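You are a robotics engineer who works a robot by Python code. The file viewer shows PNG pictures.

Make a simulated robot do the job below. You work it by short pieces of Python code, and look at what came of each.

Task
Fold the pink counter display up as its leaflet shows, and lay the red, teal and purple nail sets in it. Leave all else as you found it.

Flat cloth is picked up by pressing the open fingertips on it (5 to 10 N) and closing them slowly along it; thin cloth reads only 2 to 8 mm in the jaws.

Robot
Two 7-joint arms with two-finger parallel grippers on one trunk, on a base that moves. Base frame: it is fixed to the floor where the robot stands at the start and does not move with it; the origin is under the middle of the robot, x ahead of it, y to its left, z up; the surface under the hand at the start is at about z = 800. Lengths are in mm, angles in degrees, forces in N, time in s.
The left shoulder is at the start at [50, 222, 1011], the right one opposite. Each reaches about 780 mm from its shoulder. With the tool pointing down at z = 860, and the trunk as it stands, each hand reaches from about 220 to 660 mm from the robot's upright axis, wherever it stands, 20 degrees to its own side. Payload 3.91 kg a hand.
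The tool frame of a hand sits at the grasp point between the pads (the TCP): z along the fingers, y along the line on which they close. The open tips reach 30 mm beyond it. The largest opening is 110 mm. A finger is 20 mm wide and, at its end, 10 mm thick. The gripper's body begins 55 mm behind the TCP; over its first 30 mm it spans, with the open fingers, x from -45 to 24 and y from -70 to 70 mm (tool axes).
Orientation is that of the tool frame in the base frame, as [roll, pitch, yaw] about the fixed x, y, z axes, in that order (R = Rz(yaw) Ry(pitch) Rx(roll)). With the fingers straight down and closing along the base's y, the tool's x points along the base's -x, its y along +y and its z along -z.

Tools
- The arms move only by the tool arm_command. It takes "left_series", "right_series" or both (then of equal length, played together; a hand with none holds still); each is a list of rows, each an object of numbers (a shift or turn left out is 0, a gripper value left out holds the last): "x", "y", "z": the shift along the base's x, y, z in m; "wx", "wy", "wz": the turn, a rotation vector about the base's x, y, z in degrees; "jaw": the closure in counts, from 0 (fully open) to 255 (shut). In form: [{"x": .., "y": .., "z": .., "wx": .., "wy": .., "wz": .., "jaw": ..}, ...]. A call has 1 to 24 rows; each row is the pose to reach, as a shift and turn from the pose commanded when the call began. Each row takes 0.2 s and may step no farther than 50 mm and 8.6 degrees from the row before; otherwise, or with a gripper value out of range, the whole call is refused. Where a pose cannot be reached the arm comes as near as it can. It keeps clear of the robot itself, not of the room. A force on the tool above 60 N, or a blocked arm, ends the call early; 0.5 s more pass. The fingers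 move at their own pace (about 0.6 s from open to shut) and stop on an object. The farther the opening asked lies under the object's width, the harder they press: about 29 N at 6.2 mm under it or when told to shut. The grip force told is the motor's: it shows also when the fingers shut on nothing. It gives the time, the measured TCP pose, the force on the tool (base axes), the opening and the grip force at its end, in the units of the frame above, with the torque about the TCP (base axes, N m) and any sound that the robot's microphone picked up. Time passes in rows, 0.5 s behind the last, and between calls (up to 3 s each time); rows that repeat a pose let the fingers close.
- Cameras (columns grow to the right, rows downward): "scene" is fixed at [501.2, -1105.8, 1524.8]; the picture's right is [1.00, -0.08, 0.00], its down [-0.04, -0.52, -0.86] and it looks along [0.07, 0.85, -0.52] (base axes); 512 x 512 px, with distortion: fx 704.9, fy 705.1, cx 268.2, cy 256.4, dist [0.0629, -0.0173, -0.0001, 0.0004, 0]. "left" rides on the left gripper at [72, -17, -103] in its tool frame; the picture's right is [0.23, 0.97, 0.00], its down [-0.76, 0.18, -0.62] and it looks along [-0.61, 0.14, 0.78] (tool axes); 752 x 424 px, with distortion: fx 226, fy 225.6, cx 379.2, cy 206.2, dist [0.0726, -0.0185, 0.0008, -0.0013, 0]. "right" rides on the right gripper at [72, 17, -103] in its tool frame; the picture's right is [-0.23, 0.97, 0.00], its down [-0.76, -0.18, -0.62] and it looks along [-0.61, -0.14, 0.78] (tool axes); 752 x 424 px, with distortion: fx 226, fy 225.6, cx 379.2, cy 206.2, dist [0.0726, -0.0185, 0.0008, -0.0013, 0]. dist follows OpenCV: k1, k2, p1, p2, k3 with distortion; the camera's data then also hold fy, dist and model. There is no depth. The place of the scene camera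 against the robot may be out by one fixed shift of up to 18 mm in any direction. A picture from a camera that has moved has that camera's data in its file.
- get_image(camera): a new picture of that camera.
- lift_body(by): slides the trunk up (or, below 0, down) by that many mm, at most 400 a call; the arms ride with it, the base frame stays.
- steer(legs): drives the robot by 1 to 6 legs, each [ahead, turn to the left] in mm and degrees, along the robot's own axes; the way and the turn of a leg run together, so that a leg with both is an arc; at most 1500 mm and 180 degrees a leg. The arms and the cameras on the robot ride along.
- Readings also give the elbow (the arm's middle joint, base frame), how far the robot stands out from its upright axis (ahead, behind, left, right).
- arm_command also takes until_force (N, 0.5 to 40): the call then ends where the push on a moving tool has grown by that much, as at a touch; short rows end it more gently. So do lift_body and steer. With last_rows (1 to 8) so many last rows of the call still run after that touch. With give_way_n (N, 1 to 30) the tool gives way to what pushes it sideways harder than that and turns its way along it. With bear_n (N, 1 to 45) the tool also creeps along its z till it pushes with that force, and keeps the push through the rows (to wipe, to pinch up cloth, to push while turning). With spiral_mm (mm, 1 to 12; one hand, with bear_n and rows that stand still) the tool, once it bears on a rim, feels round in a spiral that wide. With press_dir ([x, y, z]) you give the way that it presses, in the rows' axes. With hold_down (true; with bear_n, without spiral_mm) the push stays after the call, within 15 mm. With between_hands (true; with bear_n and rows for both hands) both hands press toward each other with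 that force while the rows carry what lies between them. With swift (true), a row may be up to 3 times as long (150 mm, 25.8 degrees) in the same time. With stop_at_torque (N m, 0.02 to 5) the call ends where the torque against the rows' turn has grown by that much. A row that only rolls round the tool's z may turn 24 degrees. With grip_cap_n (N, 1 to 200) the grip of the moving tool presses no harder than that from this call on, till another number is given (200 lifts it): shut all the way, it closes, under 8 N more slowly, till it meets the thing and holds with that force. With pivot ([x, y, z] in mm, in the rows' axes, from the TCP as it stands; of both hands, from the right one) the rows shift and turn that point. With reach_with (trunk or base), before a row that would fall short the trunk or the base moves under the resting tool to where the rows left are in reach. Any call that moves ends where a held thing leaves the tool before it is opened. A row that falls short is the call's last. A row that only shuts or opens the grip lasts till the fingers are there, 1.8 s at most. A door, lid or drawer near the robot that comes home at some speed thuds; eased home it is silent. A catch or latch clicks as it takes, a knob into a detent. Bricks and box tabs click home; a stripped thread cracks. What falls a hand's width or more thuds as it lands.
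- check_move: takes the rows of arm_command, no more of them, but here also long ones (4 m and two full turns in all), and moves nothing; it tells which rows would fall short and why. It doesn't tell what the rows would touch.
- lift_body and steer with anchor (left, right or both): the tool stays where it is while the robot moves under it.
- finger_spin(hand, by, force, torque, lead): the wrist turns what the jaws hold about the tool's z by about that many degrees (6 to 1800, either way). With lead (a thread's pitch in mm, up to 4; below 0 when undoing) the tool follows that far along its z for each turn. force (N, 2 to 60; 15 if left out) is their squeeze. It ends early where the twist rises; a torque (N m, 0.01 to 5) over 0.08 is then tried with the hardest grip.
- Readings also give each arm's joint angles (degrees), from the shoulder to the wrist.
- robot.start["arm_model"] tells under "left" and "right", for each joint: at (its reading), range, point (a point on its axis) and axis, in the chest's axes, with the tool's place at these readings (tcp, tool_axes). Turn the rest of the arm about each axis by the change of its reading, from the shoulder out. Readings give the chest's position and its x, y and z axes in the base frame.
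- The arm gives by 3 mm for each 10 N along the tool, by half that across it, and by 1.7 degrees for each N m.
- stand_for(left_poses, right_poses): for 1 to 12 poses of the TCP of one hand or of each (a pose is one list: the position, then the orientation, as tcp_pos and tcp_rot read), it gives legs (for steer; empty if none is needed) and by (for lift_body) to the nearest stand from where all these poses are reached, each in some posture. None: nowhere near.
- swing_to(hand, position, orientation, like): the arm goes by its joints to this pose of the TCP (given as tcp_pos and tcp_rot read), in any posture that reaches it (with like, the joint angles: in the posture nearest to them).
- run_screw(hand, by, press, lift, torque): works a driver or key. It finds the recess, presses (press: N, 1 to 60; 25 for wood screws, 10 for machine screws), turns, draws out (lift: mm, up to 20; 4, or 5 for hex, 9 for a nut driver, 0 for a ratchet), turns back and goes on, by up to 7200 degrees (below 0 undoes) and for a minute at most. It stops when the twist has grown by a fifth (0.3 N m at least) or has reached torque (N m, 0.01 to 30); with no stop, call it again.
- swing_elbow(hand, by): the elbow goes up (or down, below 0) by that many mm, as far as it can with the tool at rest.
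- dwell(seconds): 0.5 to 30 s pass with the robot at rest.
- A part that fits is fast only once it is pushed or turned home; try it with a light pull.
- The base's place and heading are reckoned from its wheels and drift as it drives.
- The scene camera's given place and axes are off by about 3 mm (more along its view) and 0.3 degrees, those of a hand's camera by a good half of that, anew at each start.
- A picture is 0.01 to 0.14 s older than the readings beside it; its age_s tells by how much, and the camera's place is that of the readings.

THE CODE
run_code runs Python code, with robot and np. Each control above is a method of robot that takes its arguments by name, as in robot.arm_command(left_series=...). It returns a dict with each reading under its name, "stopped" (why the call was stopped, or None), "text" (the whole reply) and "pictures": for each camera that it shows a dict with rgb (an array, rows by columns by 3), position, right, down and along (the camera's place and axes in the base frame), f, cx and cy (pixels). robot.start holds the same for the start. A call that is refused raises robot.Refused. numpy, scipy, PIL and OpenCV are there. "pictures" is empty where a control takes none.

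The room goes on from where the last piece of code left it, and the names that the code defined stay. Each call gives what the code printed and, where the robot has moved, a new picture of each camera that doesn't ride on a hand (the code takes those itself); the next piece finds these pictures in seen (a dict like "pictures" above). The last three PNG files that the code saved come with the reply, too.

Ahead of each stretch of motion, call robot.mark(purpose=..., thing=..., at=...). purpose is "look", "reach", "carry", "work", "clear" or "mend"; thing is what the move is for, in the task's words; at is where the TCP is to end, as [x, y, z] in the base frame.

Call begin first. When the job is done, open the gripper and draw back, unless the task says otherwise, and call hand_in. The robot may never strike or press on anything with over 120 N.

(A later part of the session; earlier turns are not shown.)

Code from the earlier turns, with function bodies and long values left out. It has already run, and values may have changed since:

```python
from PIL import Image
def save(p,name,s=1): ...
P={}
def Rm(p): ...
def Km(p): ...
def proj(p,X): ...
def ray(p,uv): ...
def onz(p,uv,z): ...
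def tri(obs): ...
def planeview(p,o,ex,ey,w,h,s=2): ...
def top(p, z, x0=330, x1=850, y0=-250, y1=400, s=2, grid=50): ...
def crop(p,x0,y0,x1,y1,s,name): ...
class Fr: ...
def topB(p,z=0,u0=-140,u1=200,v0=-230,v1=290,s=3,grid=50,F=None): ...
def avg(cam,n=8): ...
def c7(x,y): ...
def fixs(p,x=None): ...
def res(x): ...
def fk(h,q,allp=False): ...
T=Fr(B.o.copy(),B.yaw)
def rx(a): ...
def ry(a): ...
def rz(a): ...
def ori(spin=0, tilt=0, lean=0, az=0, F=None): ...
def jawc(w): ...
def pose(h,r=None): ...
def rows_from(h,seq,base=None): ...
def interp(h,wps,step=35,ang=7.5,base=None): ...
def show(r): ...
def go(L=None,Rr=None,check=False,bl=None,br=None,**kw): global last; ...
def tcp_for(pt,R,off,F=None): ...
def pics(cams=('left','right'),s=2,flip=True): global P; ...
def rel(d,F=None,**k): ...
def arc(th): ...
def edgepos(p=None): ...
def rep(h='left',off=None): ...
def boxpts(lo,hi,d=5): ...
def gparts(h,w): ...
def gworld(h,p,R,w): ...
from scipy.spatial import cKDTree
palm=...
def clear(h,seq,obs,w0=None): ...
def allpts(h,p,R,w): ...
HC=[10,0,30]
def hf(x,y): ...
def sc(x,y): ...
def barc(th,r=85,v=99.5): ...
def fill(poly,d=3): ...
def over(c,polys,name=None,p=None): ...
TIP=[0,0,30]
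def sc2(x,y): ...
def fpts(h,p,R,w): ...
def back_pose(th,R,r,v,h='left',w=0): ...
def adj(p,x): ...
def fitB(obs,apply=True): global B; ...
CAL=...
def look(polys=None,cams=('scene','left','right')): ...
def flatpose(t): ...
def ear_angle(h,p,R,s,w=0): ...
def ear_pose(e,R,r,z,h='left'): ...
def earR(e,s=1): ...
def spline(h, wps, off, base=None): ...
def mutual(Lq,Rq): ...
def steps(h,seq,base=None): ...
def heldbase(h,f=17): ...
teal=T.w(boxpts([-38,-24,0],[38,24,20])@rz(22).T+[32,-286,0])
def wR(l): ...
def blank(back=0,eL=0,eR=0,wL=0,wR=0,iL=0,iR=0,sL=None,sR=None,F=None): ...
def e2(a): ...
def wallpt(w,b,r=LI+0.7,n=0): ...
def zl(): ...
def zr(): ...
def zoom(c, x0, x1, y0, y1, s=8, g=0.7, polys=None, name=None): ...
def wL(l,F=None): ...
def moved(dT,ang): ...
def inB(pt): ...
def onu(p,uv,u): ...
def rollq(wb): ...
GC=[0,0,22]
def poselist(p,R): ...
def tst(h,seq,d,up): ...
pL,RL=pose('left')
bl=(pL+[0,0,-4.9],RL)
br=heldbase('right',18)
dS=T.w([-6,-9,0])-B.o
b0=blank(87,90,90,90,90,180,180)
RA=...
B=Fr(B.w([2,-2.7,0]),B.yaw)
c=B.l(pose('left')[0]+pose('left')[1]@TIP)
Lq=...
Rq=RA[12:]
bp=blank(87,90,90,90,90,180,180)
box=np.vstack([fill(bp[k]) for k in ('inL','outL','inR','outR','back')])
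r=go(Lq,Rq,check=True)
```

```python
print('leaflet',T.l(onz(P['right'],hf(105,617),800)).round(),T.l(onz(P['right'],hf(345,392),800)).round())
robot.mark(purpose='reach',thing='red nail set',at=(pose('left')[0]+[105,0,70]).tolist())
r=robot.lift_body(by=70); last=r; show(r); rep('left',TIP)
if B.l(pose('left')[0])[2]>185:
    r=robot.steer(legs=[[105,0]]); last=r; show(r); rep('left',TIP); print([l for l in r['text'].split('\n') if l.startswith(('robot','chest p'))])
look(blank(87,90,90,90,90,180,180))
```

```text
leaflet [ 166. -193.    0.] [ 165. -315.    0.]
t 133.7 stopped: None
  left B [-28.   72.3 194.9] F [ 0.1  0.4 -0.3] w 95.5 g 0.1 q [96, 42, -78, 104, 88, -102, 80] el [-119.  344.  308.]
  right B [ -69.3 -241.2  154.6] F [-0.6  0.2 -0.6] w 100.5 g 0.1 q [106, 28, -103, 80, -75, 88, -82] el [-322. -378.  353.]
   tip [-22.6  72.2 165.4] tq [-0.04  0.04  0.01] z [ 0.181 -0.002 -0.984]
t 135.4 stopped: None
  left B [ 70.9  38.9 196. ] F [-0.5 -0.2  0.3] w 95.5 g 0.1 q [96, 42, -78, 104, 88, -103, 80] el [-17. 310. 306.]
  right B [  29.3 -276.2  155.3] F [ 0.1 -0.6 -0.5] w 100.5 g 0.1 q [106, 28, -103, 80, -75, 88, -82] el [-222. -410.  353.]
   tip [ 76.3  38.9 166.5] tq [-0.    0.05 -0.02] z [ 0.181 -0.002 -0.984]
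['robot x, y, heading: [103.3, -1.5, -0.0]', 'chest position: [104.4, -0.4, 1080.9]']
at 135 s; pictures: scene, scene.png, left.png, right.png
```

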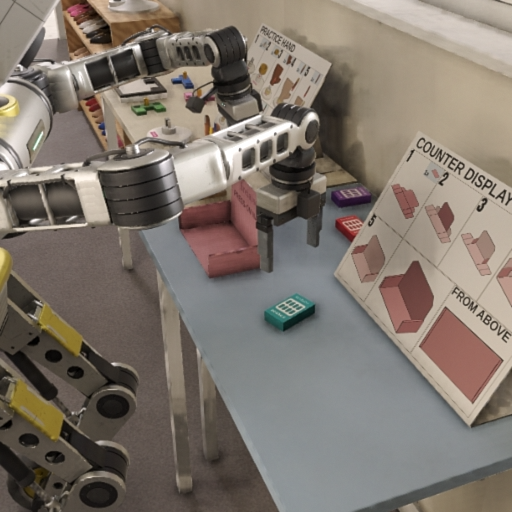

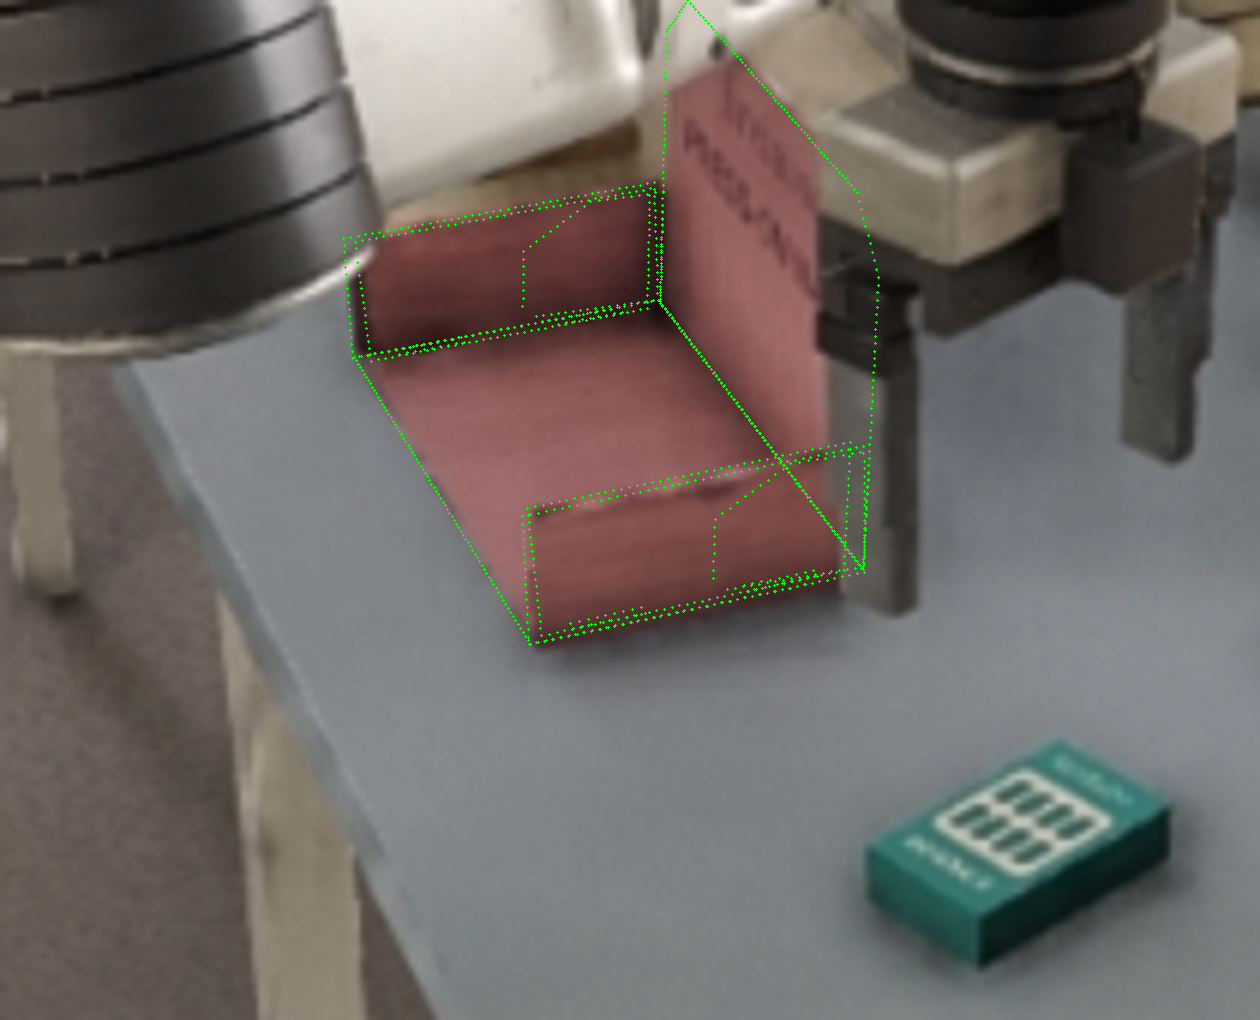

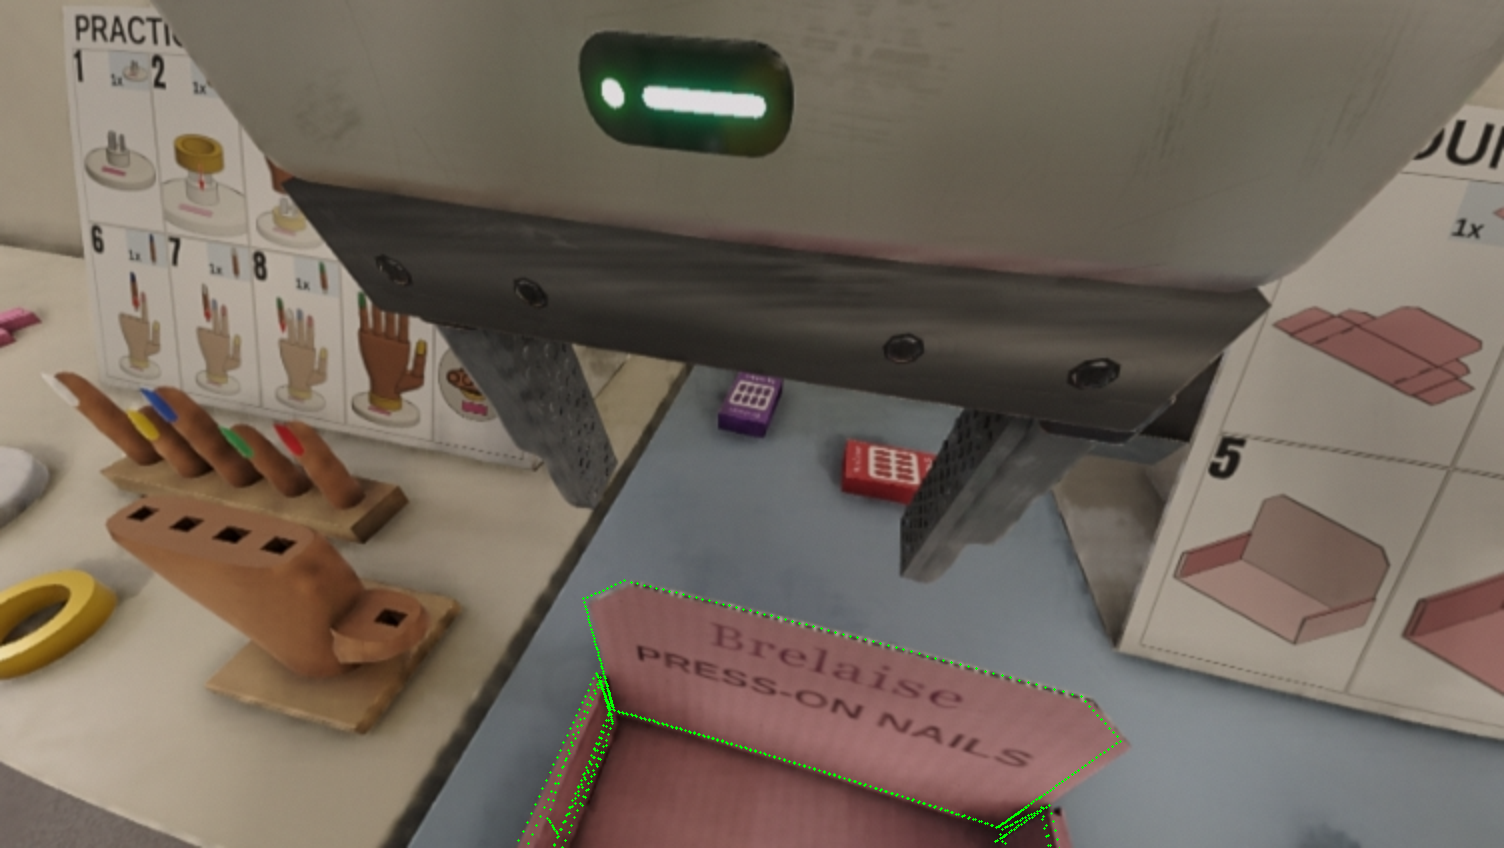

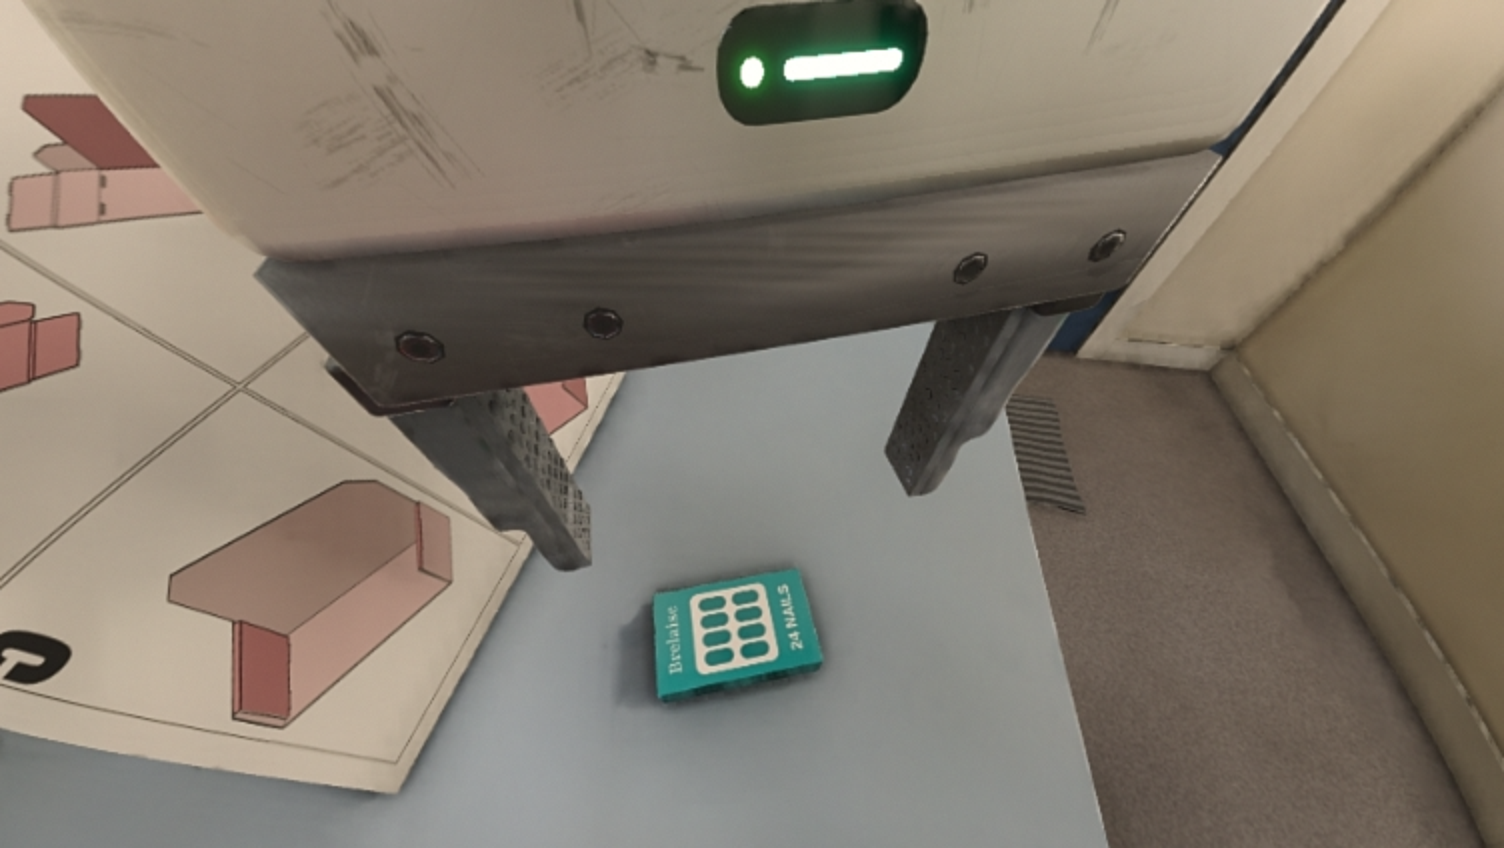

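```python
for c in ('left','right'): P[c]=adj(avg(c,4),CAL[c])
Image.fromarray(topB(P['left'],20,220,400,-130,120,5,grid=20,F=T)).save('a.png')
Image.fromarray(topB(P['right'],20,-30,100,-350,-220,7,grid=10,F=T)).save('b.png')
print('leaflet',T.l(onz(P['left'],hf(1118,650),800)).round(),T.l(onz(P['left'],hf(1052,490),800)).round())
print('leaflet2',T.l(onz(P['left'],hf(535,468),800)).round())
print('floor corners',B.l(onz(P['left'],hf(617,718),802)).round(1),B.l(onz(P['left'],hf(1000,836),802)).round(1), 'top',B.l(onz(P['left'],hf(626,581),927)).round(1),B.l(onz(P['left'],hf(1096,699),927)).round(1))
```

```text
leaflet [ 162. -199.    0.] [ 298. -197.    0.]
leaflet2 [206. 231.   0.]
floor corners [53.8 94.2  2. ] [ 53.7 -98.    2. ] top [ 63.7  77.2 127. ] [ 64.2 -82.1 127. ]
at 135 s; pictures: a.png, b.png
```

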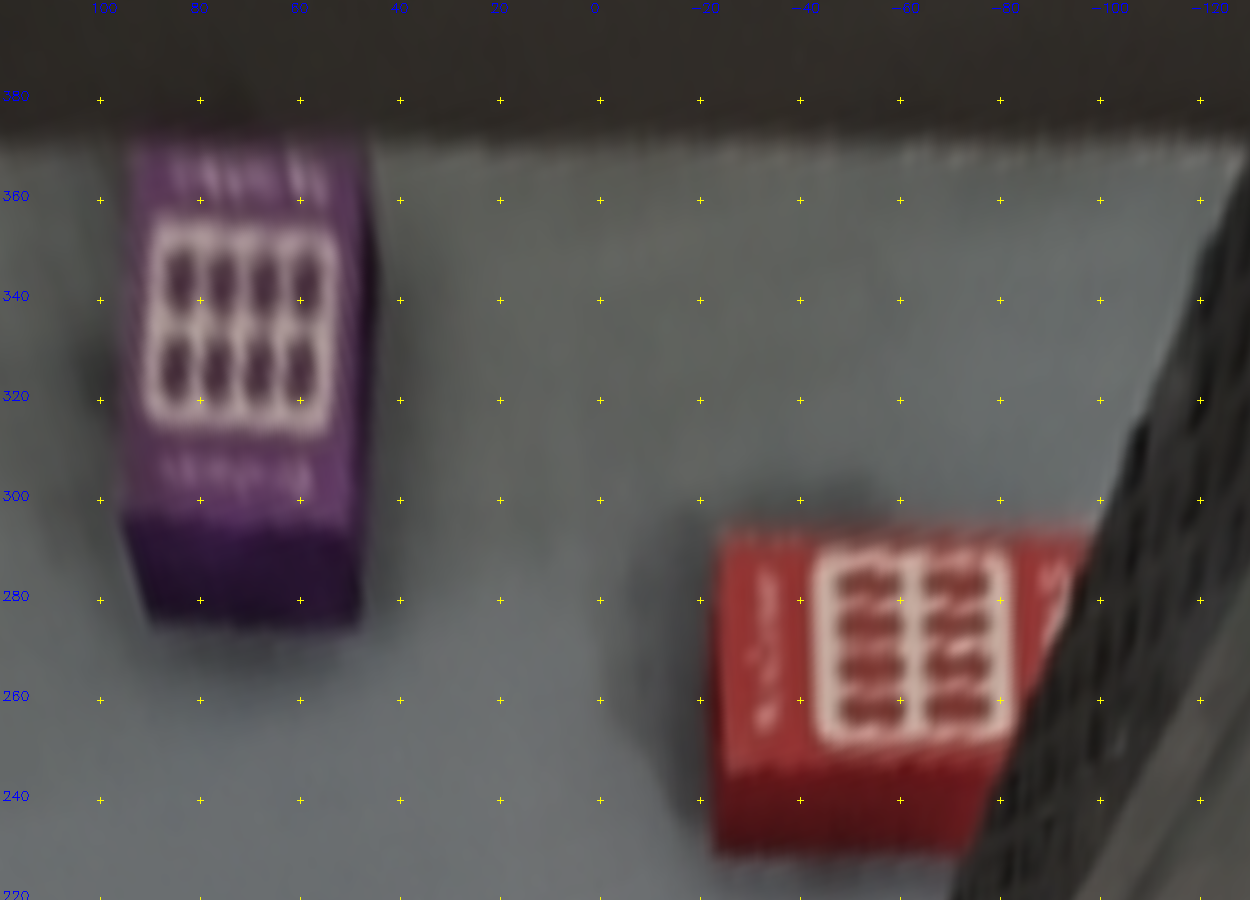

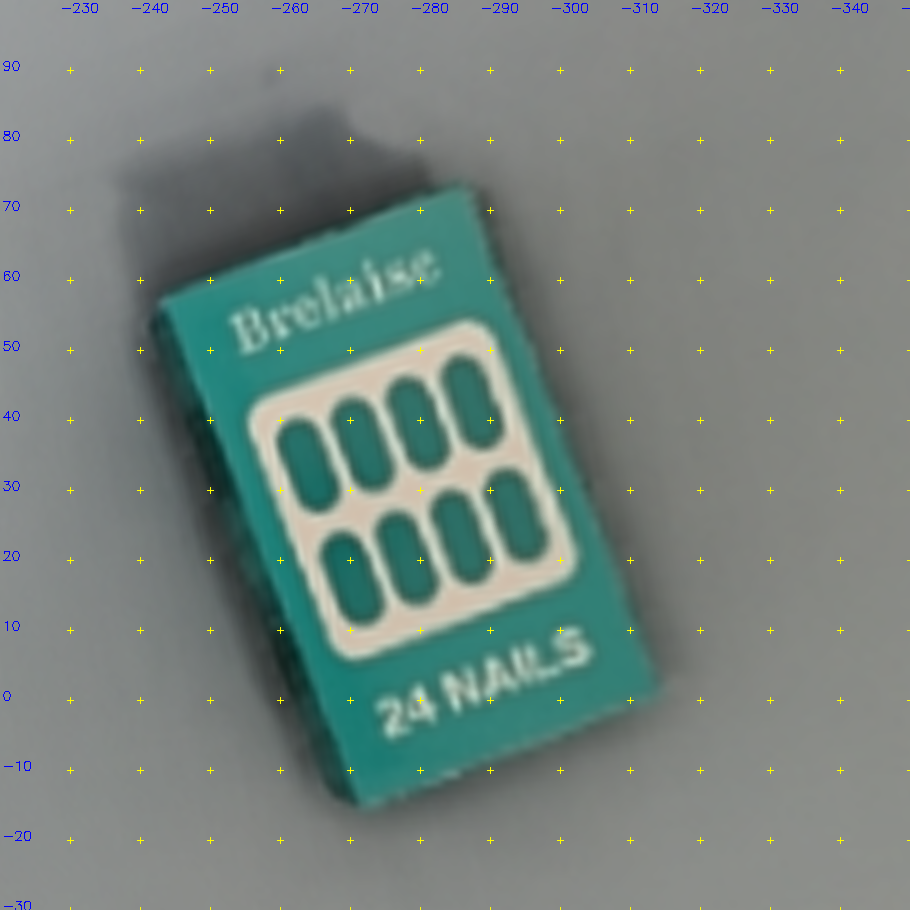

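```python
B=Fr(B.w([-1,-2,0]),B.yaw)
def TB(pt): return B.l(T.w(pt))
bp=blank(87,90,90,90,90,180,180); box=np.vstack([fill(bp[k]) for k in ('inL','outL','inR','outR','back')])
leaf=fill(T.w([[162,-197,0],[300,-197,0],[300,-197,300],[270,-197,300]]),5)
RED=np.array([270.5,-62,14.5]); TEAL=np.array([29.5,-278.8,12]); PUR=np.array([334,72,14.5])
Rred=ori(tilt=24,az=1,F=T); Rteal=ori(az=-69,F=T)
Lq=spline('left',[(4,TB([158,-6,166]),ori(tilt=16,F=T),102),(8,TB([245,-52,112]),ori(tilt=22.5,F=T),102),(11,TB(RED+[-2,0,38]),Rred,102)],GC)
Rq=spline('right',[(11,TB(TEAL+[0,0,38]),Rteal,100)],GC)
clear('left',Lq+[(tcp_for(RED,Rred,GC,T),Rred,None)],{'box':box,'leaf':leaf}); clear('right',Rq+[(tcp_for(TEAL,Rteal,GC,T),Rteal,None)],{'box':box,'leaf':leaf}); mutual(Lq,Rq); steps('left',Lq)
r=go(Lq+[(tcp_for(RED,Rred,GC,T),Rred,None)],Rq,check=True)
if 'every row is in reach' in r['text']:
    robot.mark(purpose='reach',thing='red nail set (left hand) and teal nail set (right hand)',at=tcp_for(RED,Rred,GC,T).tolist())
    go(Lq,Rq); print(T.l(pose('left')[0]+pose('left')[1]@GC),T.l(pose('right')[0]+pose('right')[1]@GC))
    for c in ('left','right'): P[c]=adj(avg(c,3),CAL[c])
    Image.fromarray(topB(P['left'],20,220,400,-130,120,5,grid=20,F=T)).save('a.png')
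    Image.fromarray(topB(P['right'],20,-30,100,-350,-220,7,grid=10,F=T)).save('b.png')
```

```text
{'f+/table': (3.1, 11), 'f-/table': (3.1, 11)}
{'f+/table': (4.0, 11), 'f-/table': (4.0, 11)}
mutual [136, 134, 134, 127, 115, 103, 96, 93, 93, 94, 93]
max step 31 1.6 rows 11
every row is in reach
t 138.8 stopped: None
  left B [264.4 -51.9  71.5] F [-0.9 -0.  -0.2] w 101.7 g 0.0 q [84, 12, -86, 47, 64, -74, 56] el [ -5. 167. 257.]
  right B [  35.5 -264.2   72.9] F [ 1.  -0.2  0.4] w 100.5 g 0.0 q [98, 26, -106, 80, -80, 79, -77] el [-210. -407.  313.]
  > left joints allow a turn about the tool's z of: [230.0, -120.0]
  > right joints allow a turn about the tool's z of: [260.0, -90.0]
[268.38454113 -65.06919949  51.40203054] [  30.69522277 -277.83096854   50.90060314]
at 139 s; pictures: scene, a.png, b.png
```

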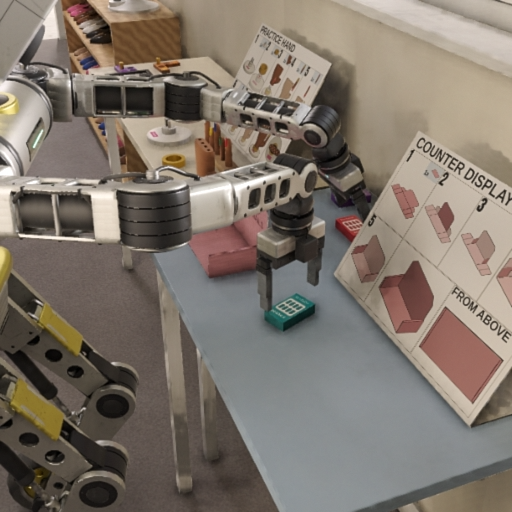

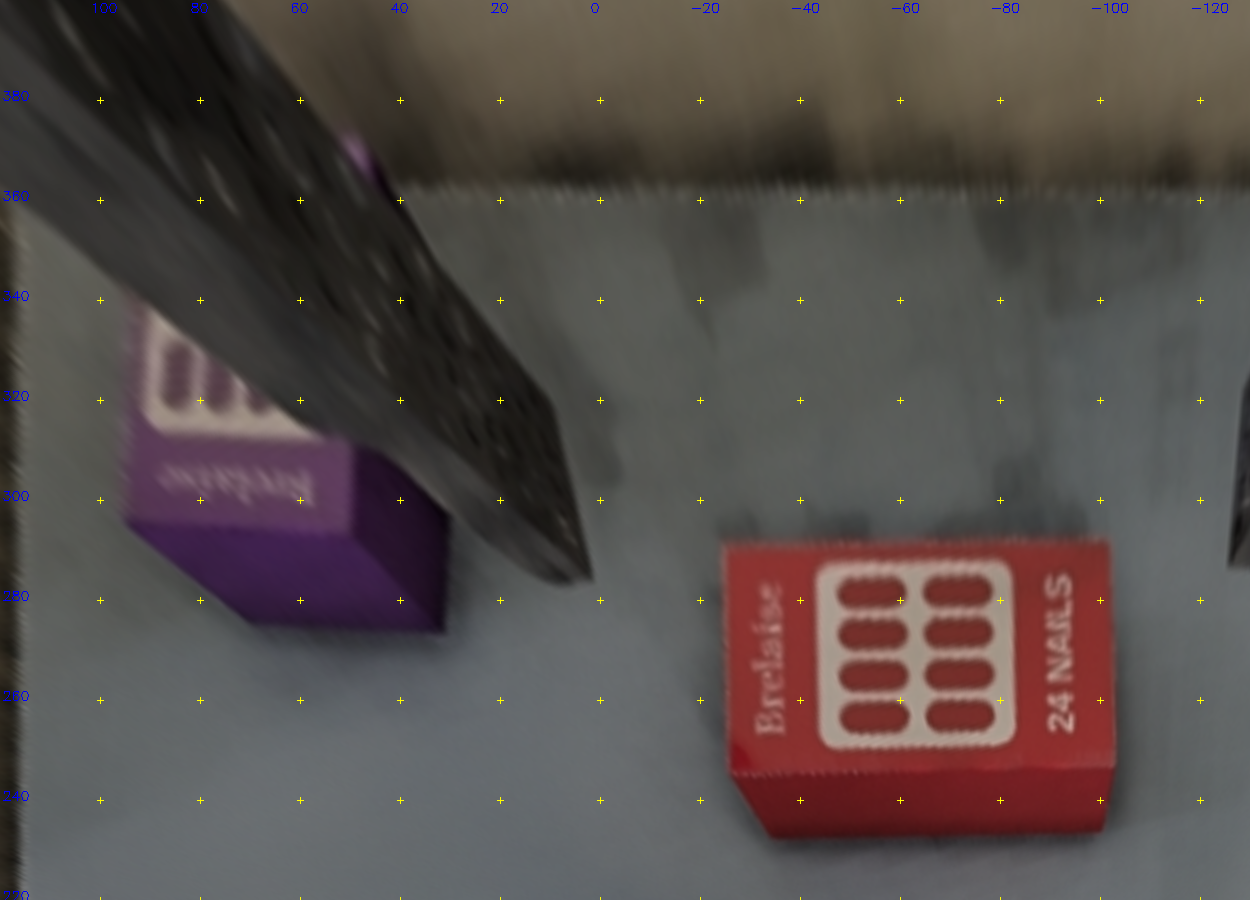

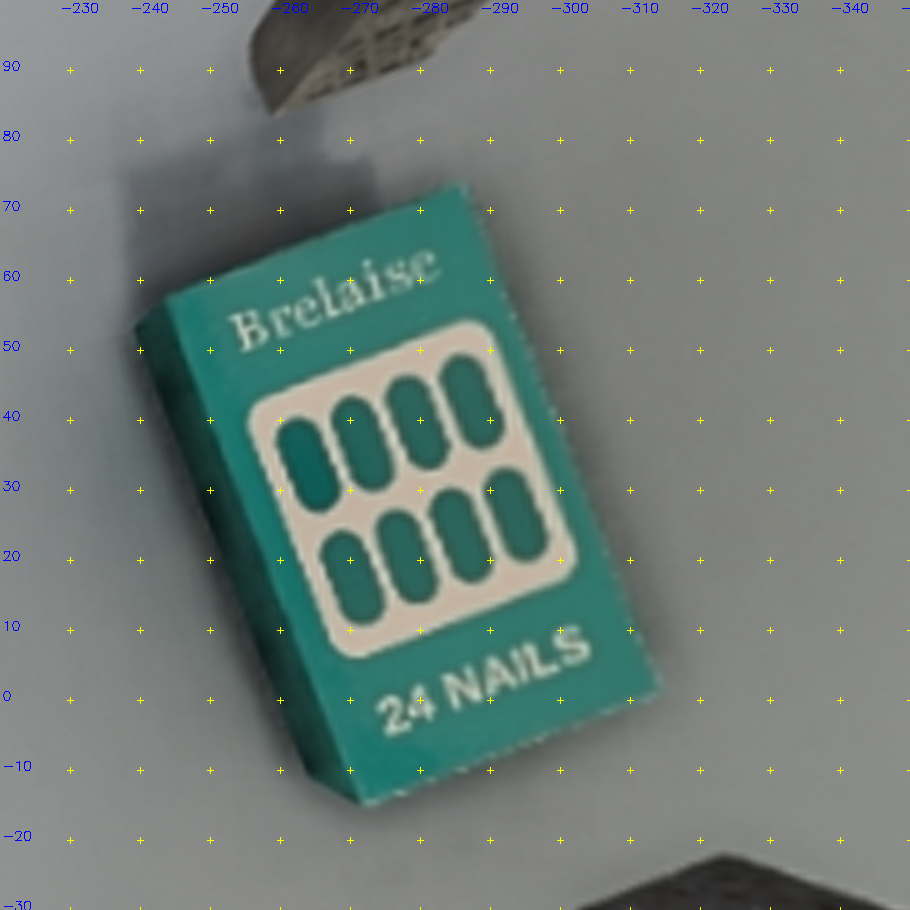

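```python
RED=np.array([269.5,-63.6,15]); PUR=np.array([333,71.5,15])
Lq=spline('left',[(4,TB(RED),Rred,96)],GC); Lq+=[(Lq[-1][0],Rred,0)]
Rq=spline('right',[(4,TB(TEAL),Rteal,96)],GC); Rq+=[(Rq[-1][0],Rteal,0)]
go(Lq,Rq,grip_cap_n=12); gL=T.l(pose('left')[0]+pose('left')[1]@GC); gR=T.l(pose('right')[0]+pose('right')[1]@GC); print(gL,gR)
look(cams=('left','right'))
```

```text
t 141.5 stopped: None
  left B [265.4 -49.6  36.6] F [ 0.3 -0.2  0.2] w 76.3 g 10.6 q [81, 12, -86, 45, 62, -71, 56] el [ -8. 159. 236.]
  right B [  33.3 -264.4   33.3] F [ 0.   0.7 -0.2] w 76.9 g 10.2 q [94, 26, -108, 80, -84, 74, -76] el [-208. -406.  299.]
  > left joints allow a turn about the tool's z of: [230.0, -120.0]
  > right joints allow a turn about the tool's z of: [250.0, -90.0]
[269.42736575 -62.83094034  16.50199993] [  28.69969929 -278.06888812   11.30026806]
at 142 s; pictures: scene, left.png, right.png
```

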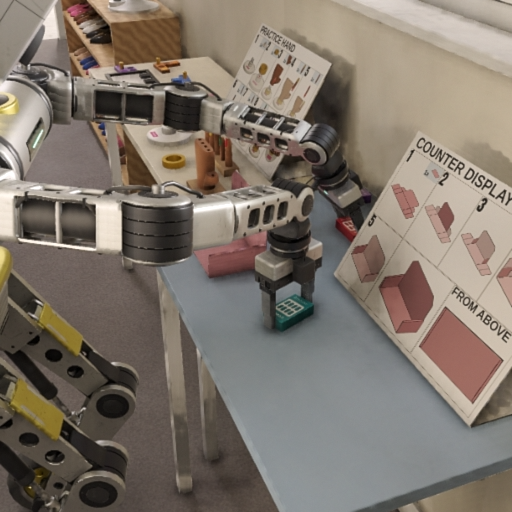

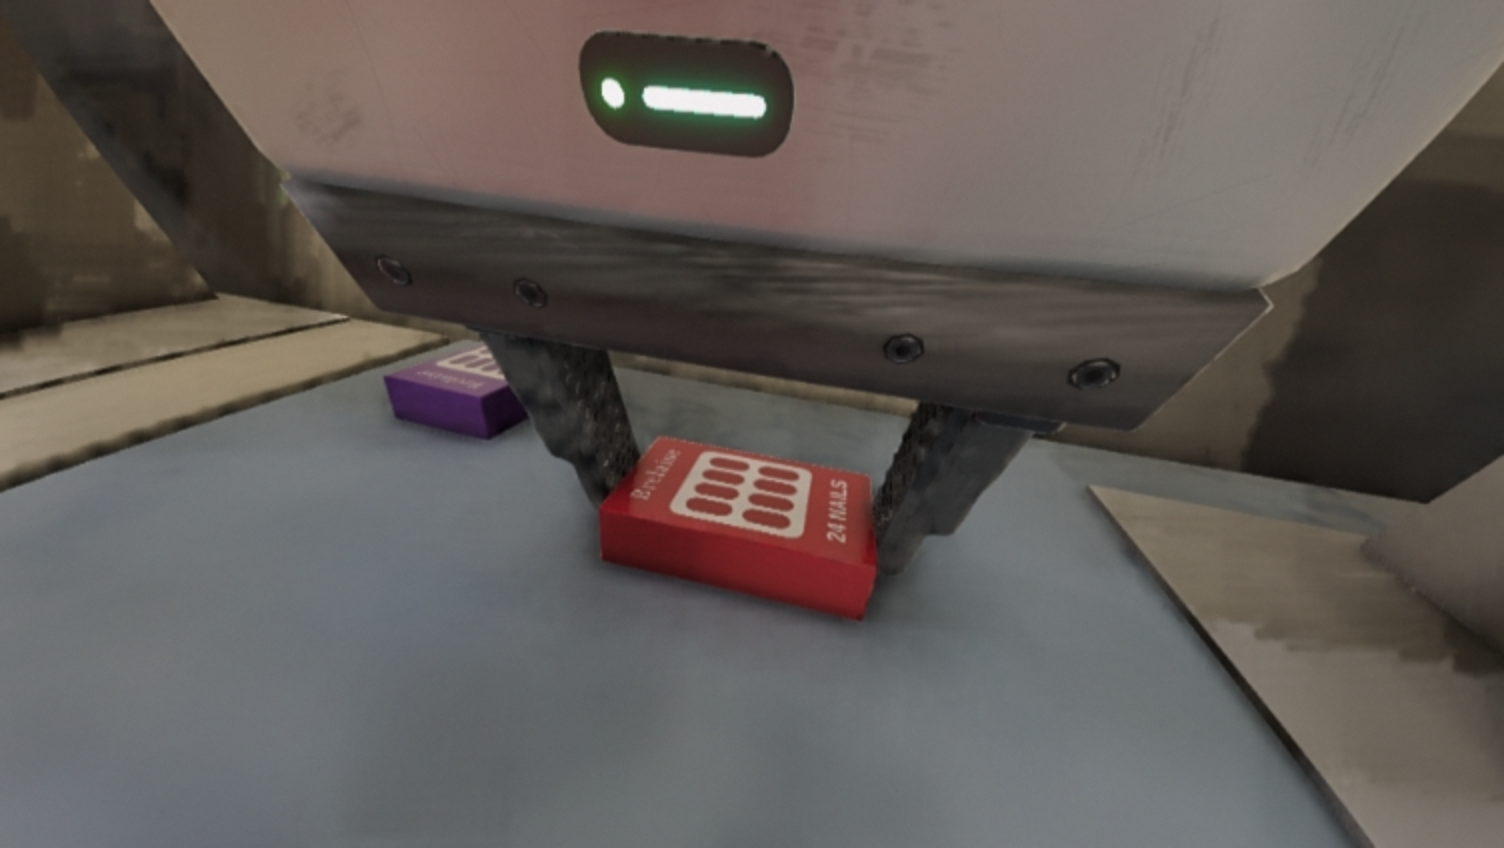

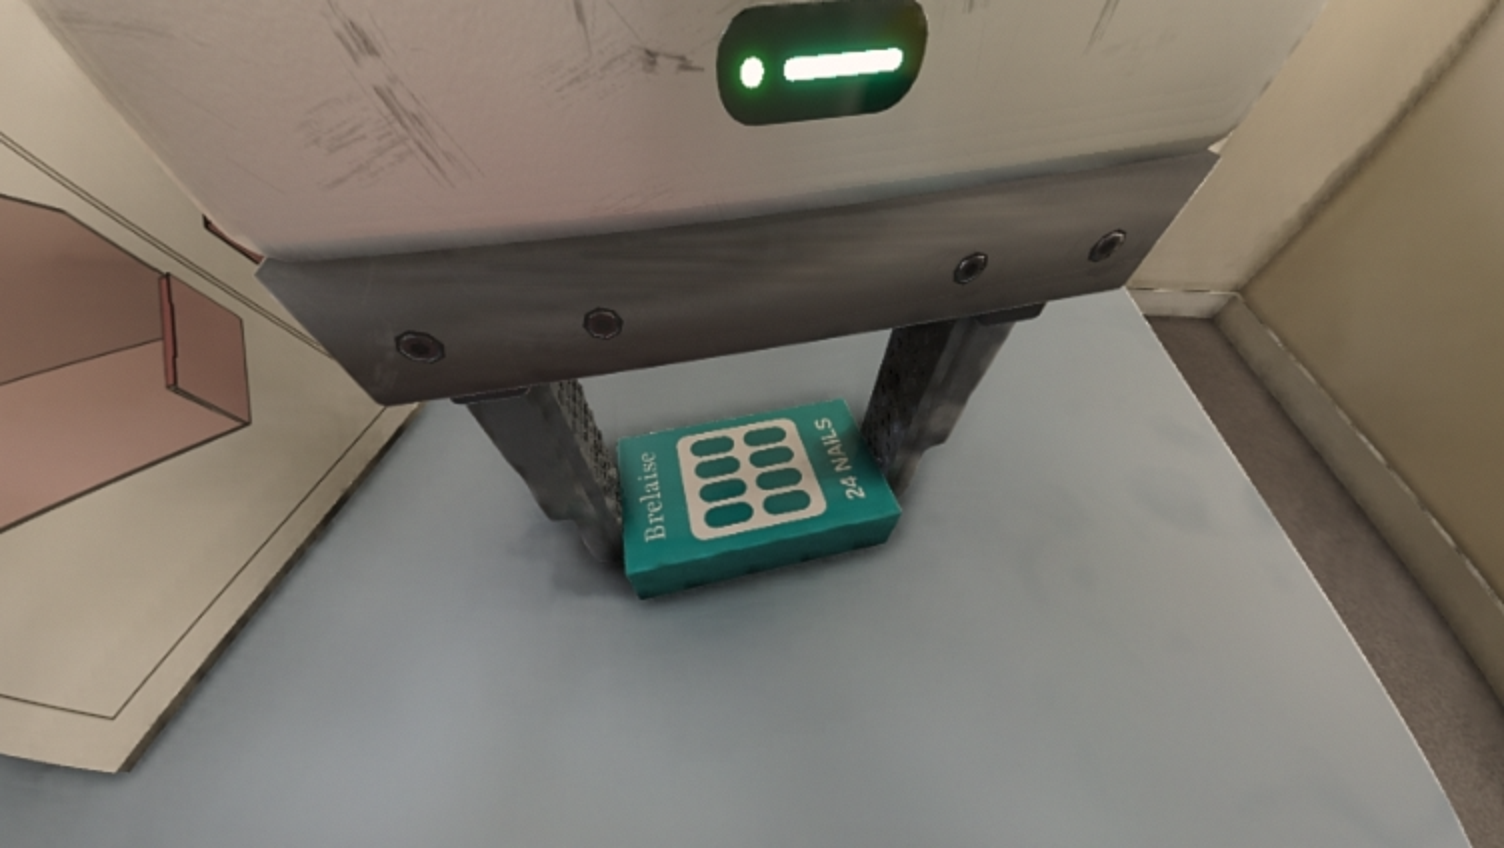

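```python
Rp=ori(tilt=24)
def held(seq,c,half,R0_):
    pts=boxpts(-np.array(half),np.array(half),4)@B.R.T
    return [round(cKDTree(box).query(q[0]+q[1]@GC+(pts+[0,0,10-c])@(q[1]@R0_.T).T)[0].min()) for q in seq]
Lq=spline('left',[(2,[271,-49,42],Rred,None),(6,[218,-45,146],Rp,None),(10,[95,-36,174],Rp,None),(13,[18,-31,155],Rp,None),(17,[20,-31,58],Rp,None)],GC)
Rq=spline('right',[(3,[33,-264,38],Rteal,None),(17,[-25,-208,82],ori(),None)],GC)
fin=[(tcp_for([26,-31,18.2],Rp,GC),Rp,83)]
steps('left',Lq); steps('right',Rq); mutual(Lq+fin,Rq)
clear('left',Lq+fin,{'box':box,'leaf':leaf}); clear('right',Rq,{'box':box,'leaf':leaf}); print(held(Lq+fin,16.5,[23,38.5,10],Rp))
r=go(Lq+fin,Rq,check=True)
```

```text
max step 35 0.2 rows 17
max step 10 4.9 rows 17
mutual [93, 91, 87, 87, 87, 88, 84, 79, 77, 80, 83, 76, 76, 79, 73, 68, 63, 63]
{'f+/box': (19.6, 17), 'f+/table': (6.8, 17), 'f-/box': (6.5, 17), 'f-/table': (6.8, 17), 'body/box': (31.5, 17)}
{'f+/table': (13.5, 0), 'f-/table': (13.3, 0)}
[191, 187, 180, 166, 149, 131, 108, 78, 49, 32, 28, 23, 26, 23, 21, 19, 16, 8]
every row is in reach
at 142 s; pictures: scene
```

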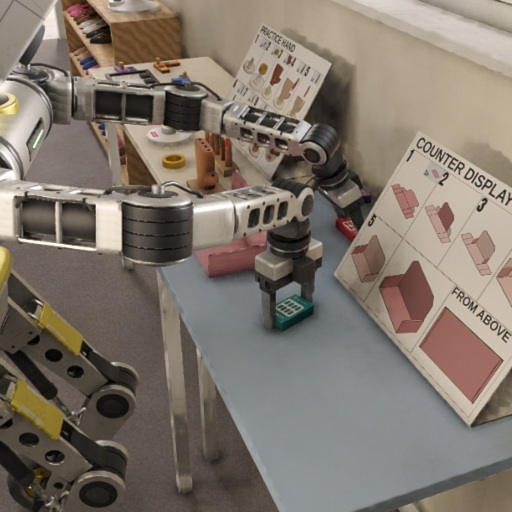

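```python
robot.mark(purpose='carry',thing='red nail set',at=fin[0][0].tolist())
go(Lq,Rq); rep('left',GC); rep('right',GC)
look(bp)
Image.fromarray(topB(P['left'],1.7,-80,80,-120,120,5,grid=20)).save('right.png')
```

```text
t 145.4 stopped: None
  left B [  9.7 -30.2  79.3] F [-0.5 -0.  -0.3] w 76.3 g 10.3 q [88, 29, -94, 118, 63, -94, 107] el [ -2. 249. 268.]
  right B [ -25.2 -210.1  104.2] F [ 0.3 -0.3  0.3] w 76.7 g 9.8 q [101, 30, -102, 100, -81, 82, -130] el [-223. -415.  330.]
  > left joints allow a turn about the tool's z of: [290.0, -80.0]
  > right joints allow a turn about the tool's z of: [320.0, -40.0]
   tip [ 18.8 -30.2  59.2] tq [-0.02  0.05  0.  ] z [ 0.412 -0.    -0.911]
   tip [ -25.1 -210.1   82.2] tq [-0.07  0.01  0.02] z [ 0.004 -0.002 -1.   ]
at 145 s; pictures: scene, scene.png, left.png, right.png
```

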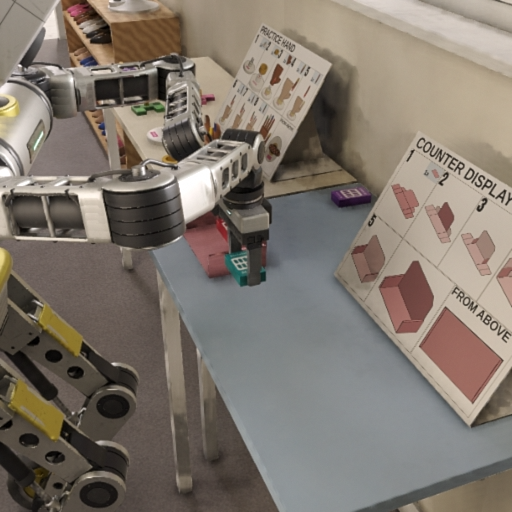

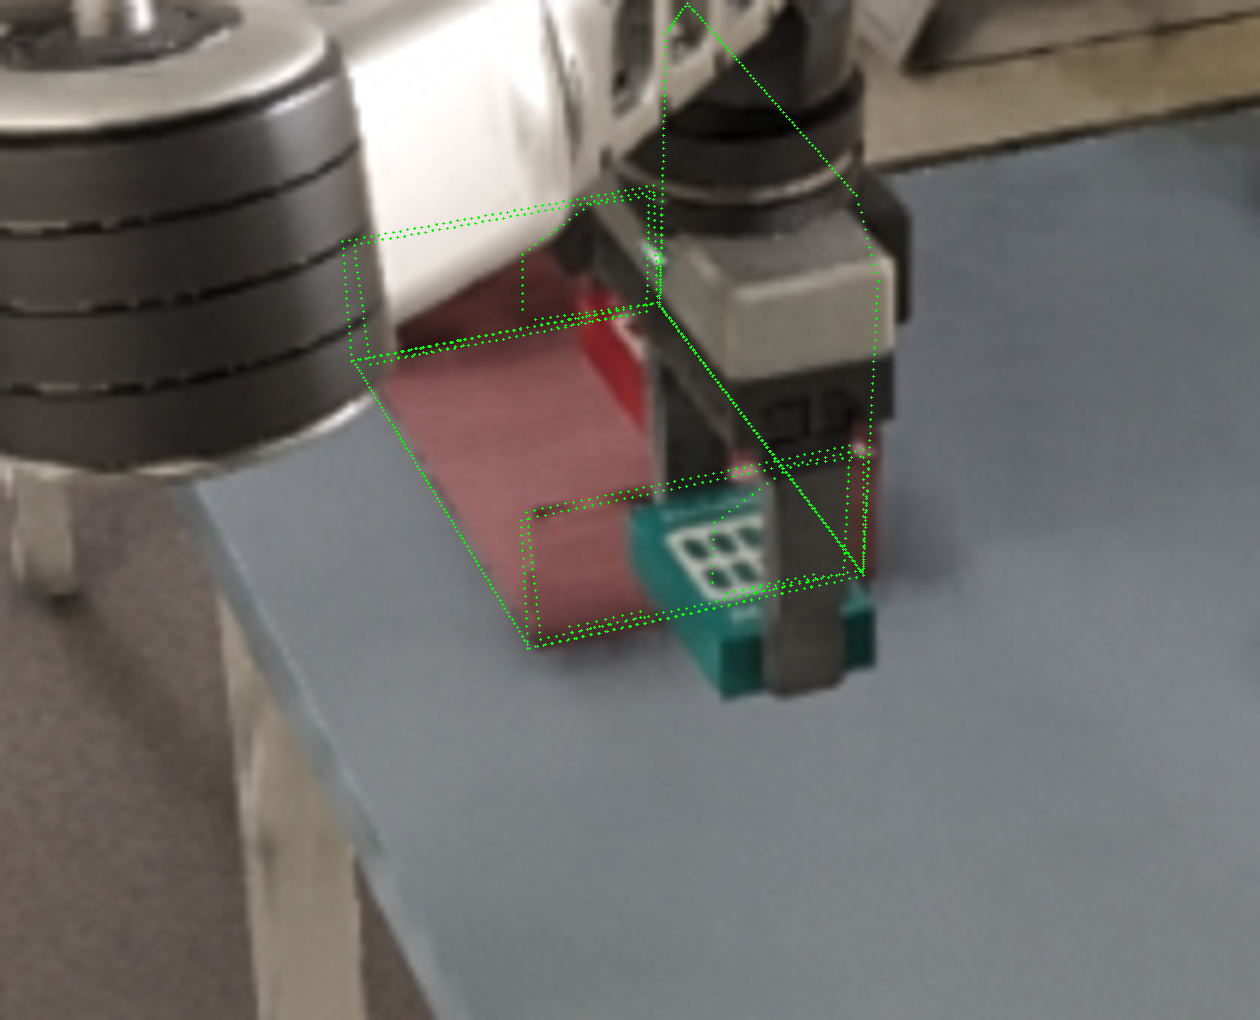

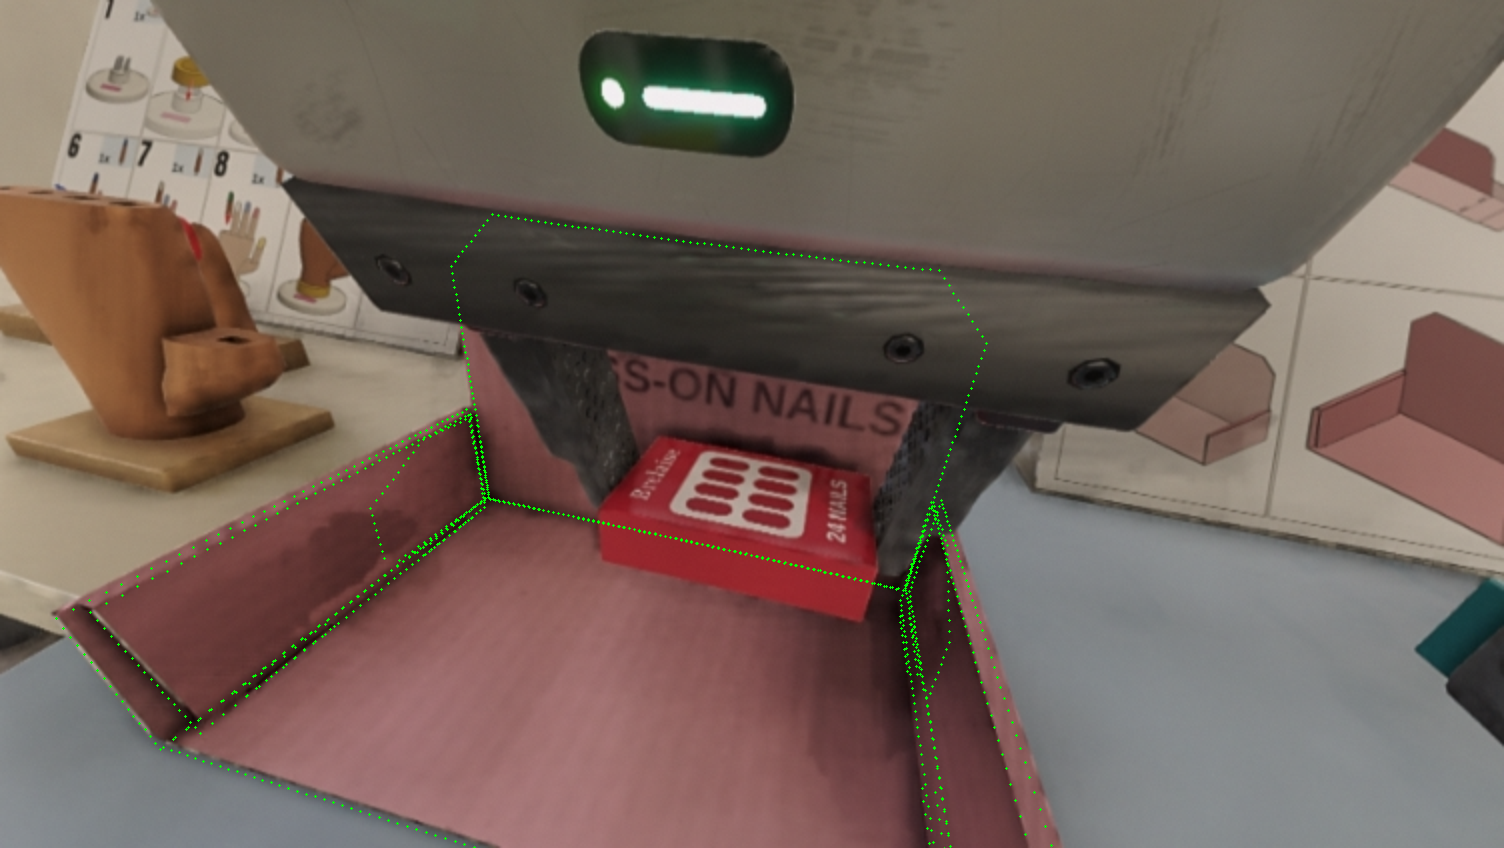

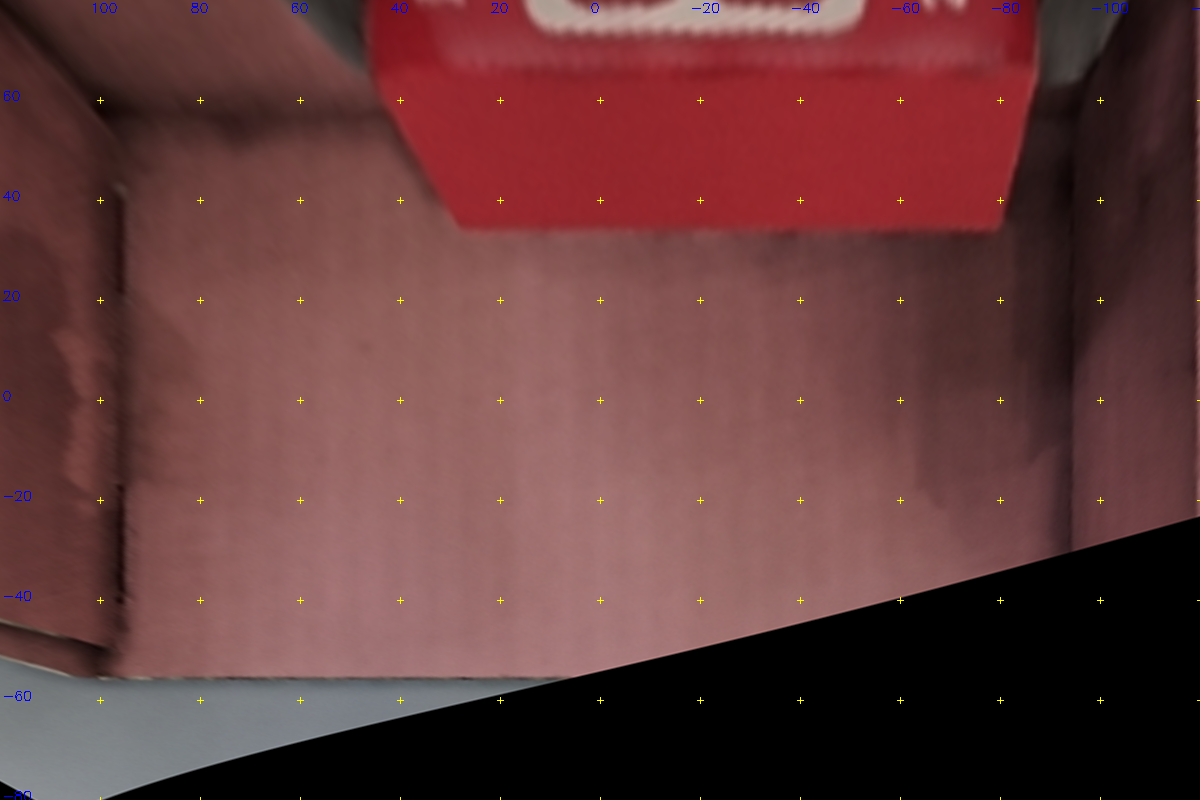

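```python
Lq=spline('left',[(3,[27,-31,32],Rp,None),(5,[28.5,-31,21],Rp,None),(7,[28.5,-31,15],Rp,None)],GC)
go(Lq,None,until_force=3); rep('left',GC)
look(bp,cams=('left',))
```

```text
t 148.0 stopped: stopped in row 7 (left hand): the force on the tool changed by as much as was asked; the commanded pose now lies on the row's line, as far along as the tool got
  left B [ 21.8 -30.2  39.3] F [-0.3 -0.7  0.5] w 76.3 g 9.9 q [84, 29, -97, 115, 58, -89, 106] el [ -6. 250. 251.]
  right B [ -25.2 -210.1  104. ] F [-0.5 -0.6 -0.7] w 76.7 g 10.3 q [101, 30, -102, 100, -82, 82, -130] el [-223. -415.  330.]
  > left joints allow a turn about the tool's z of: [290.0, -90.0]
  > stopped in row 7 (left hand): the force on the tool changed by as much as was asked; the commanded pose now lies on the row's line, as far along as the tool got
   tip [ 30.6 -30.3  19.1] tq [ 0.05 -0.03  0.01] z [ 0.399 -0.004 -0.917]
at 148 s; pictures: scene, left.png
```

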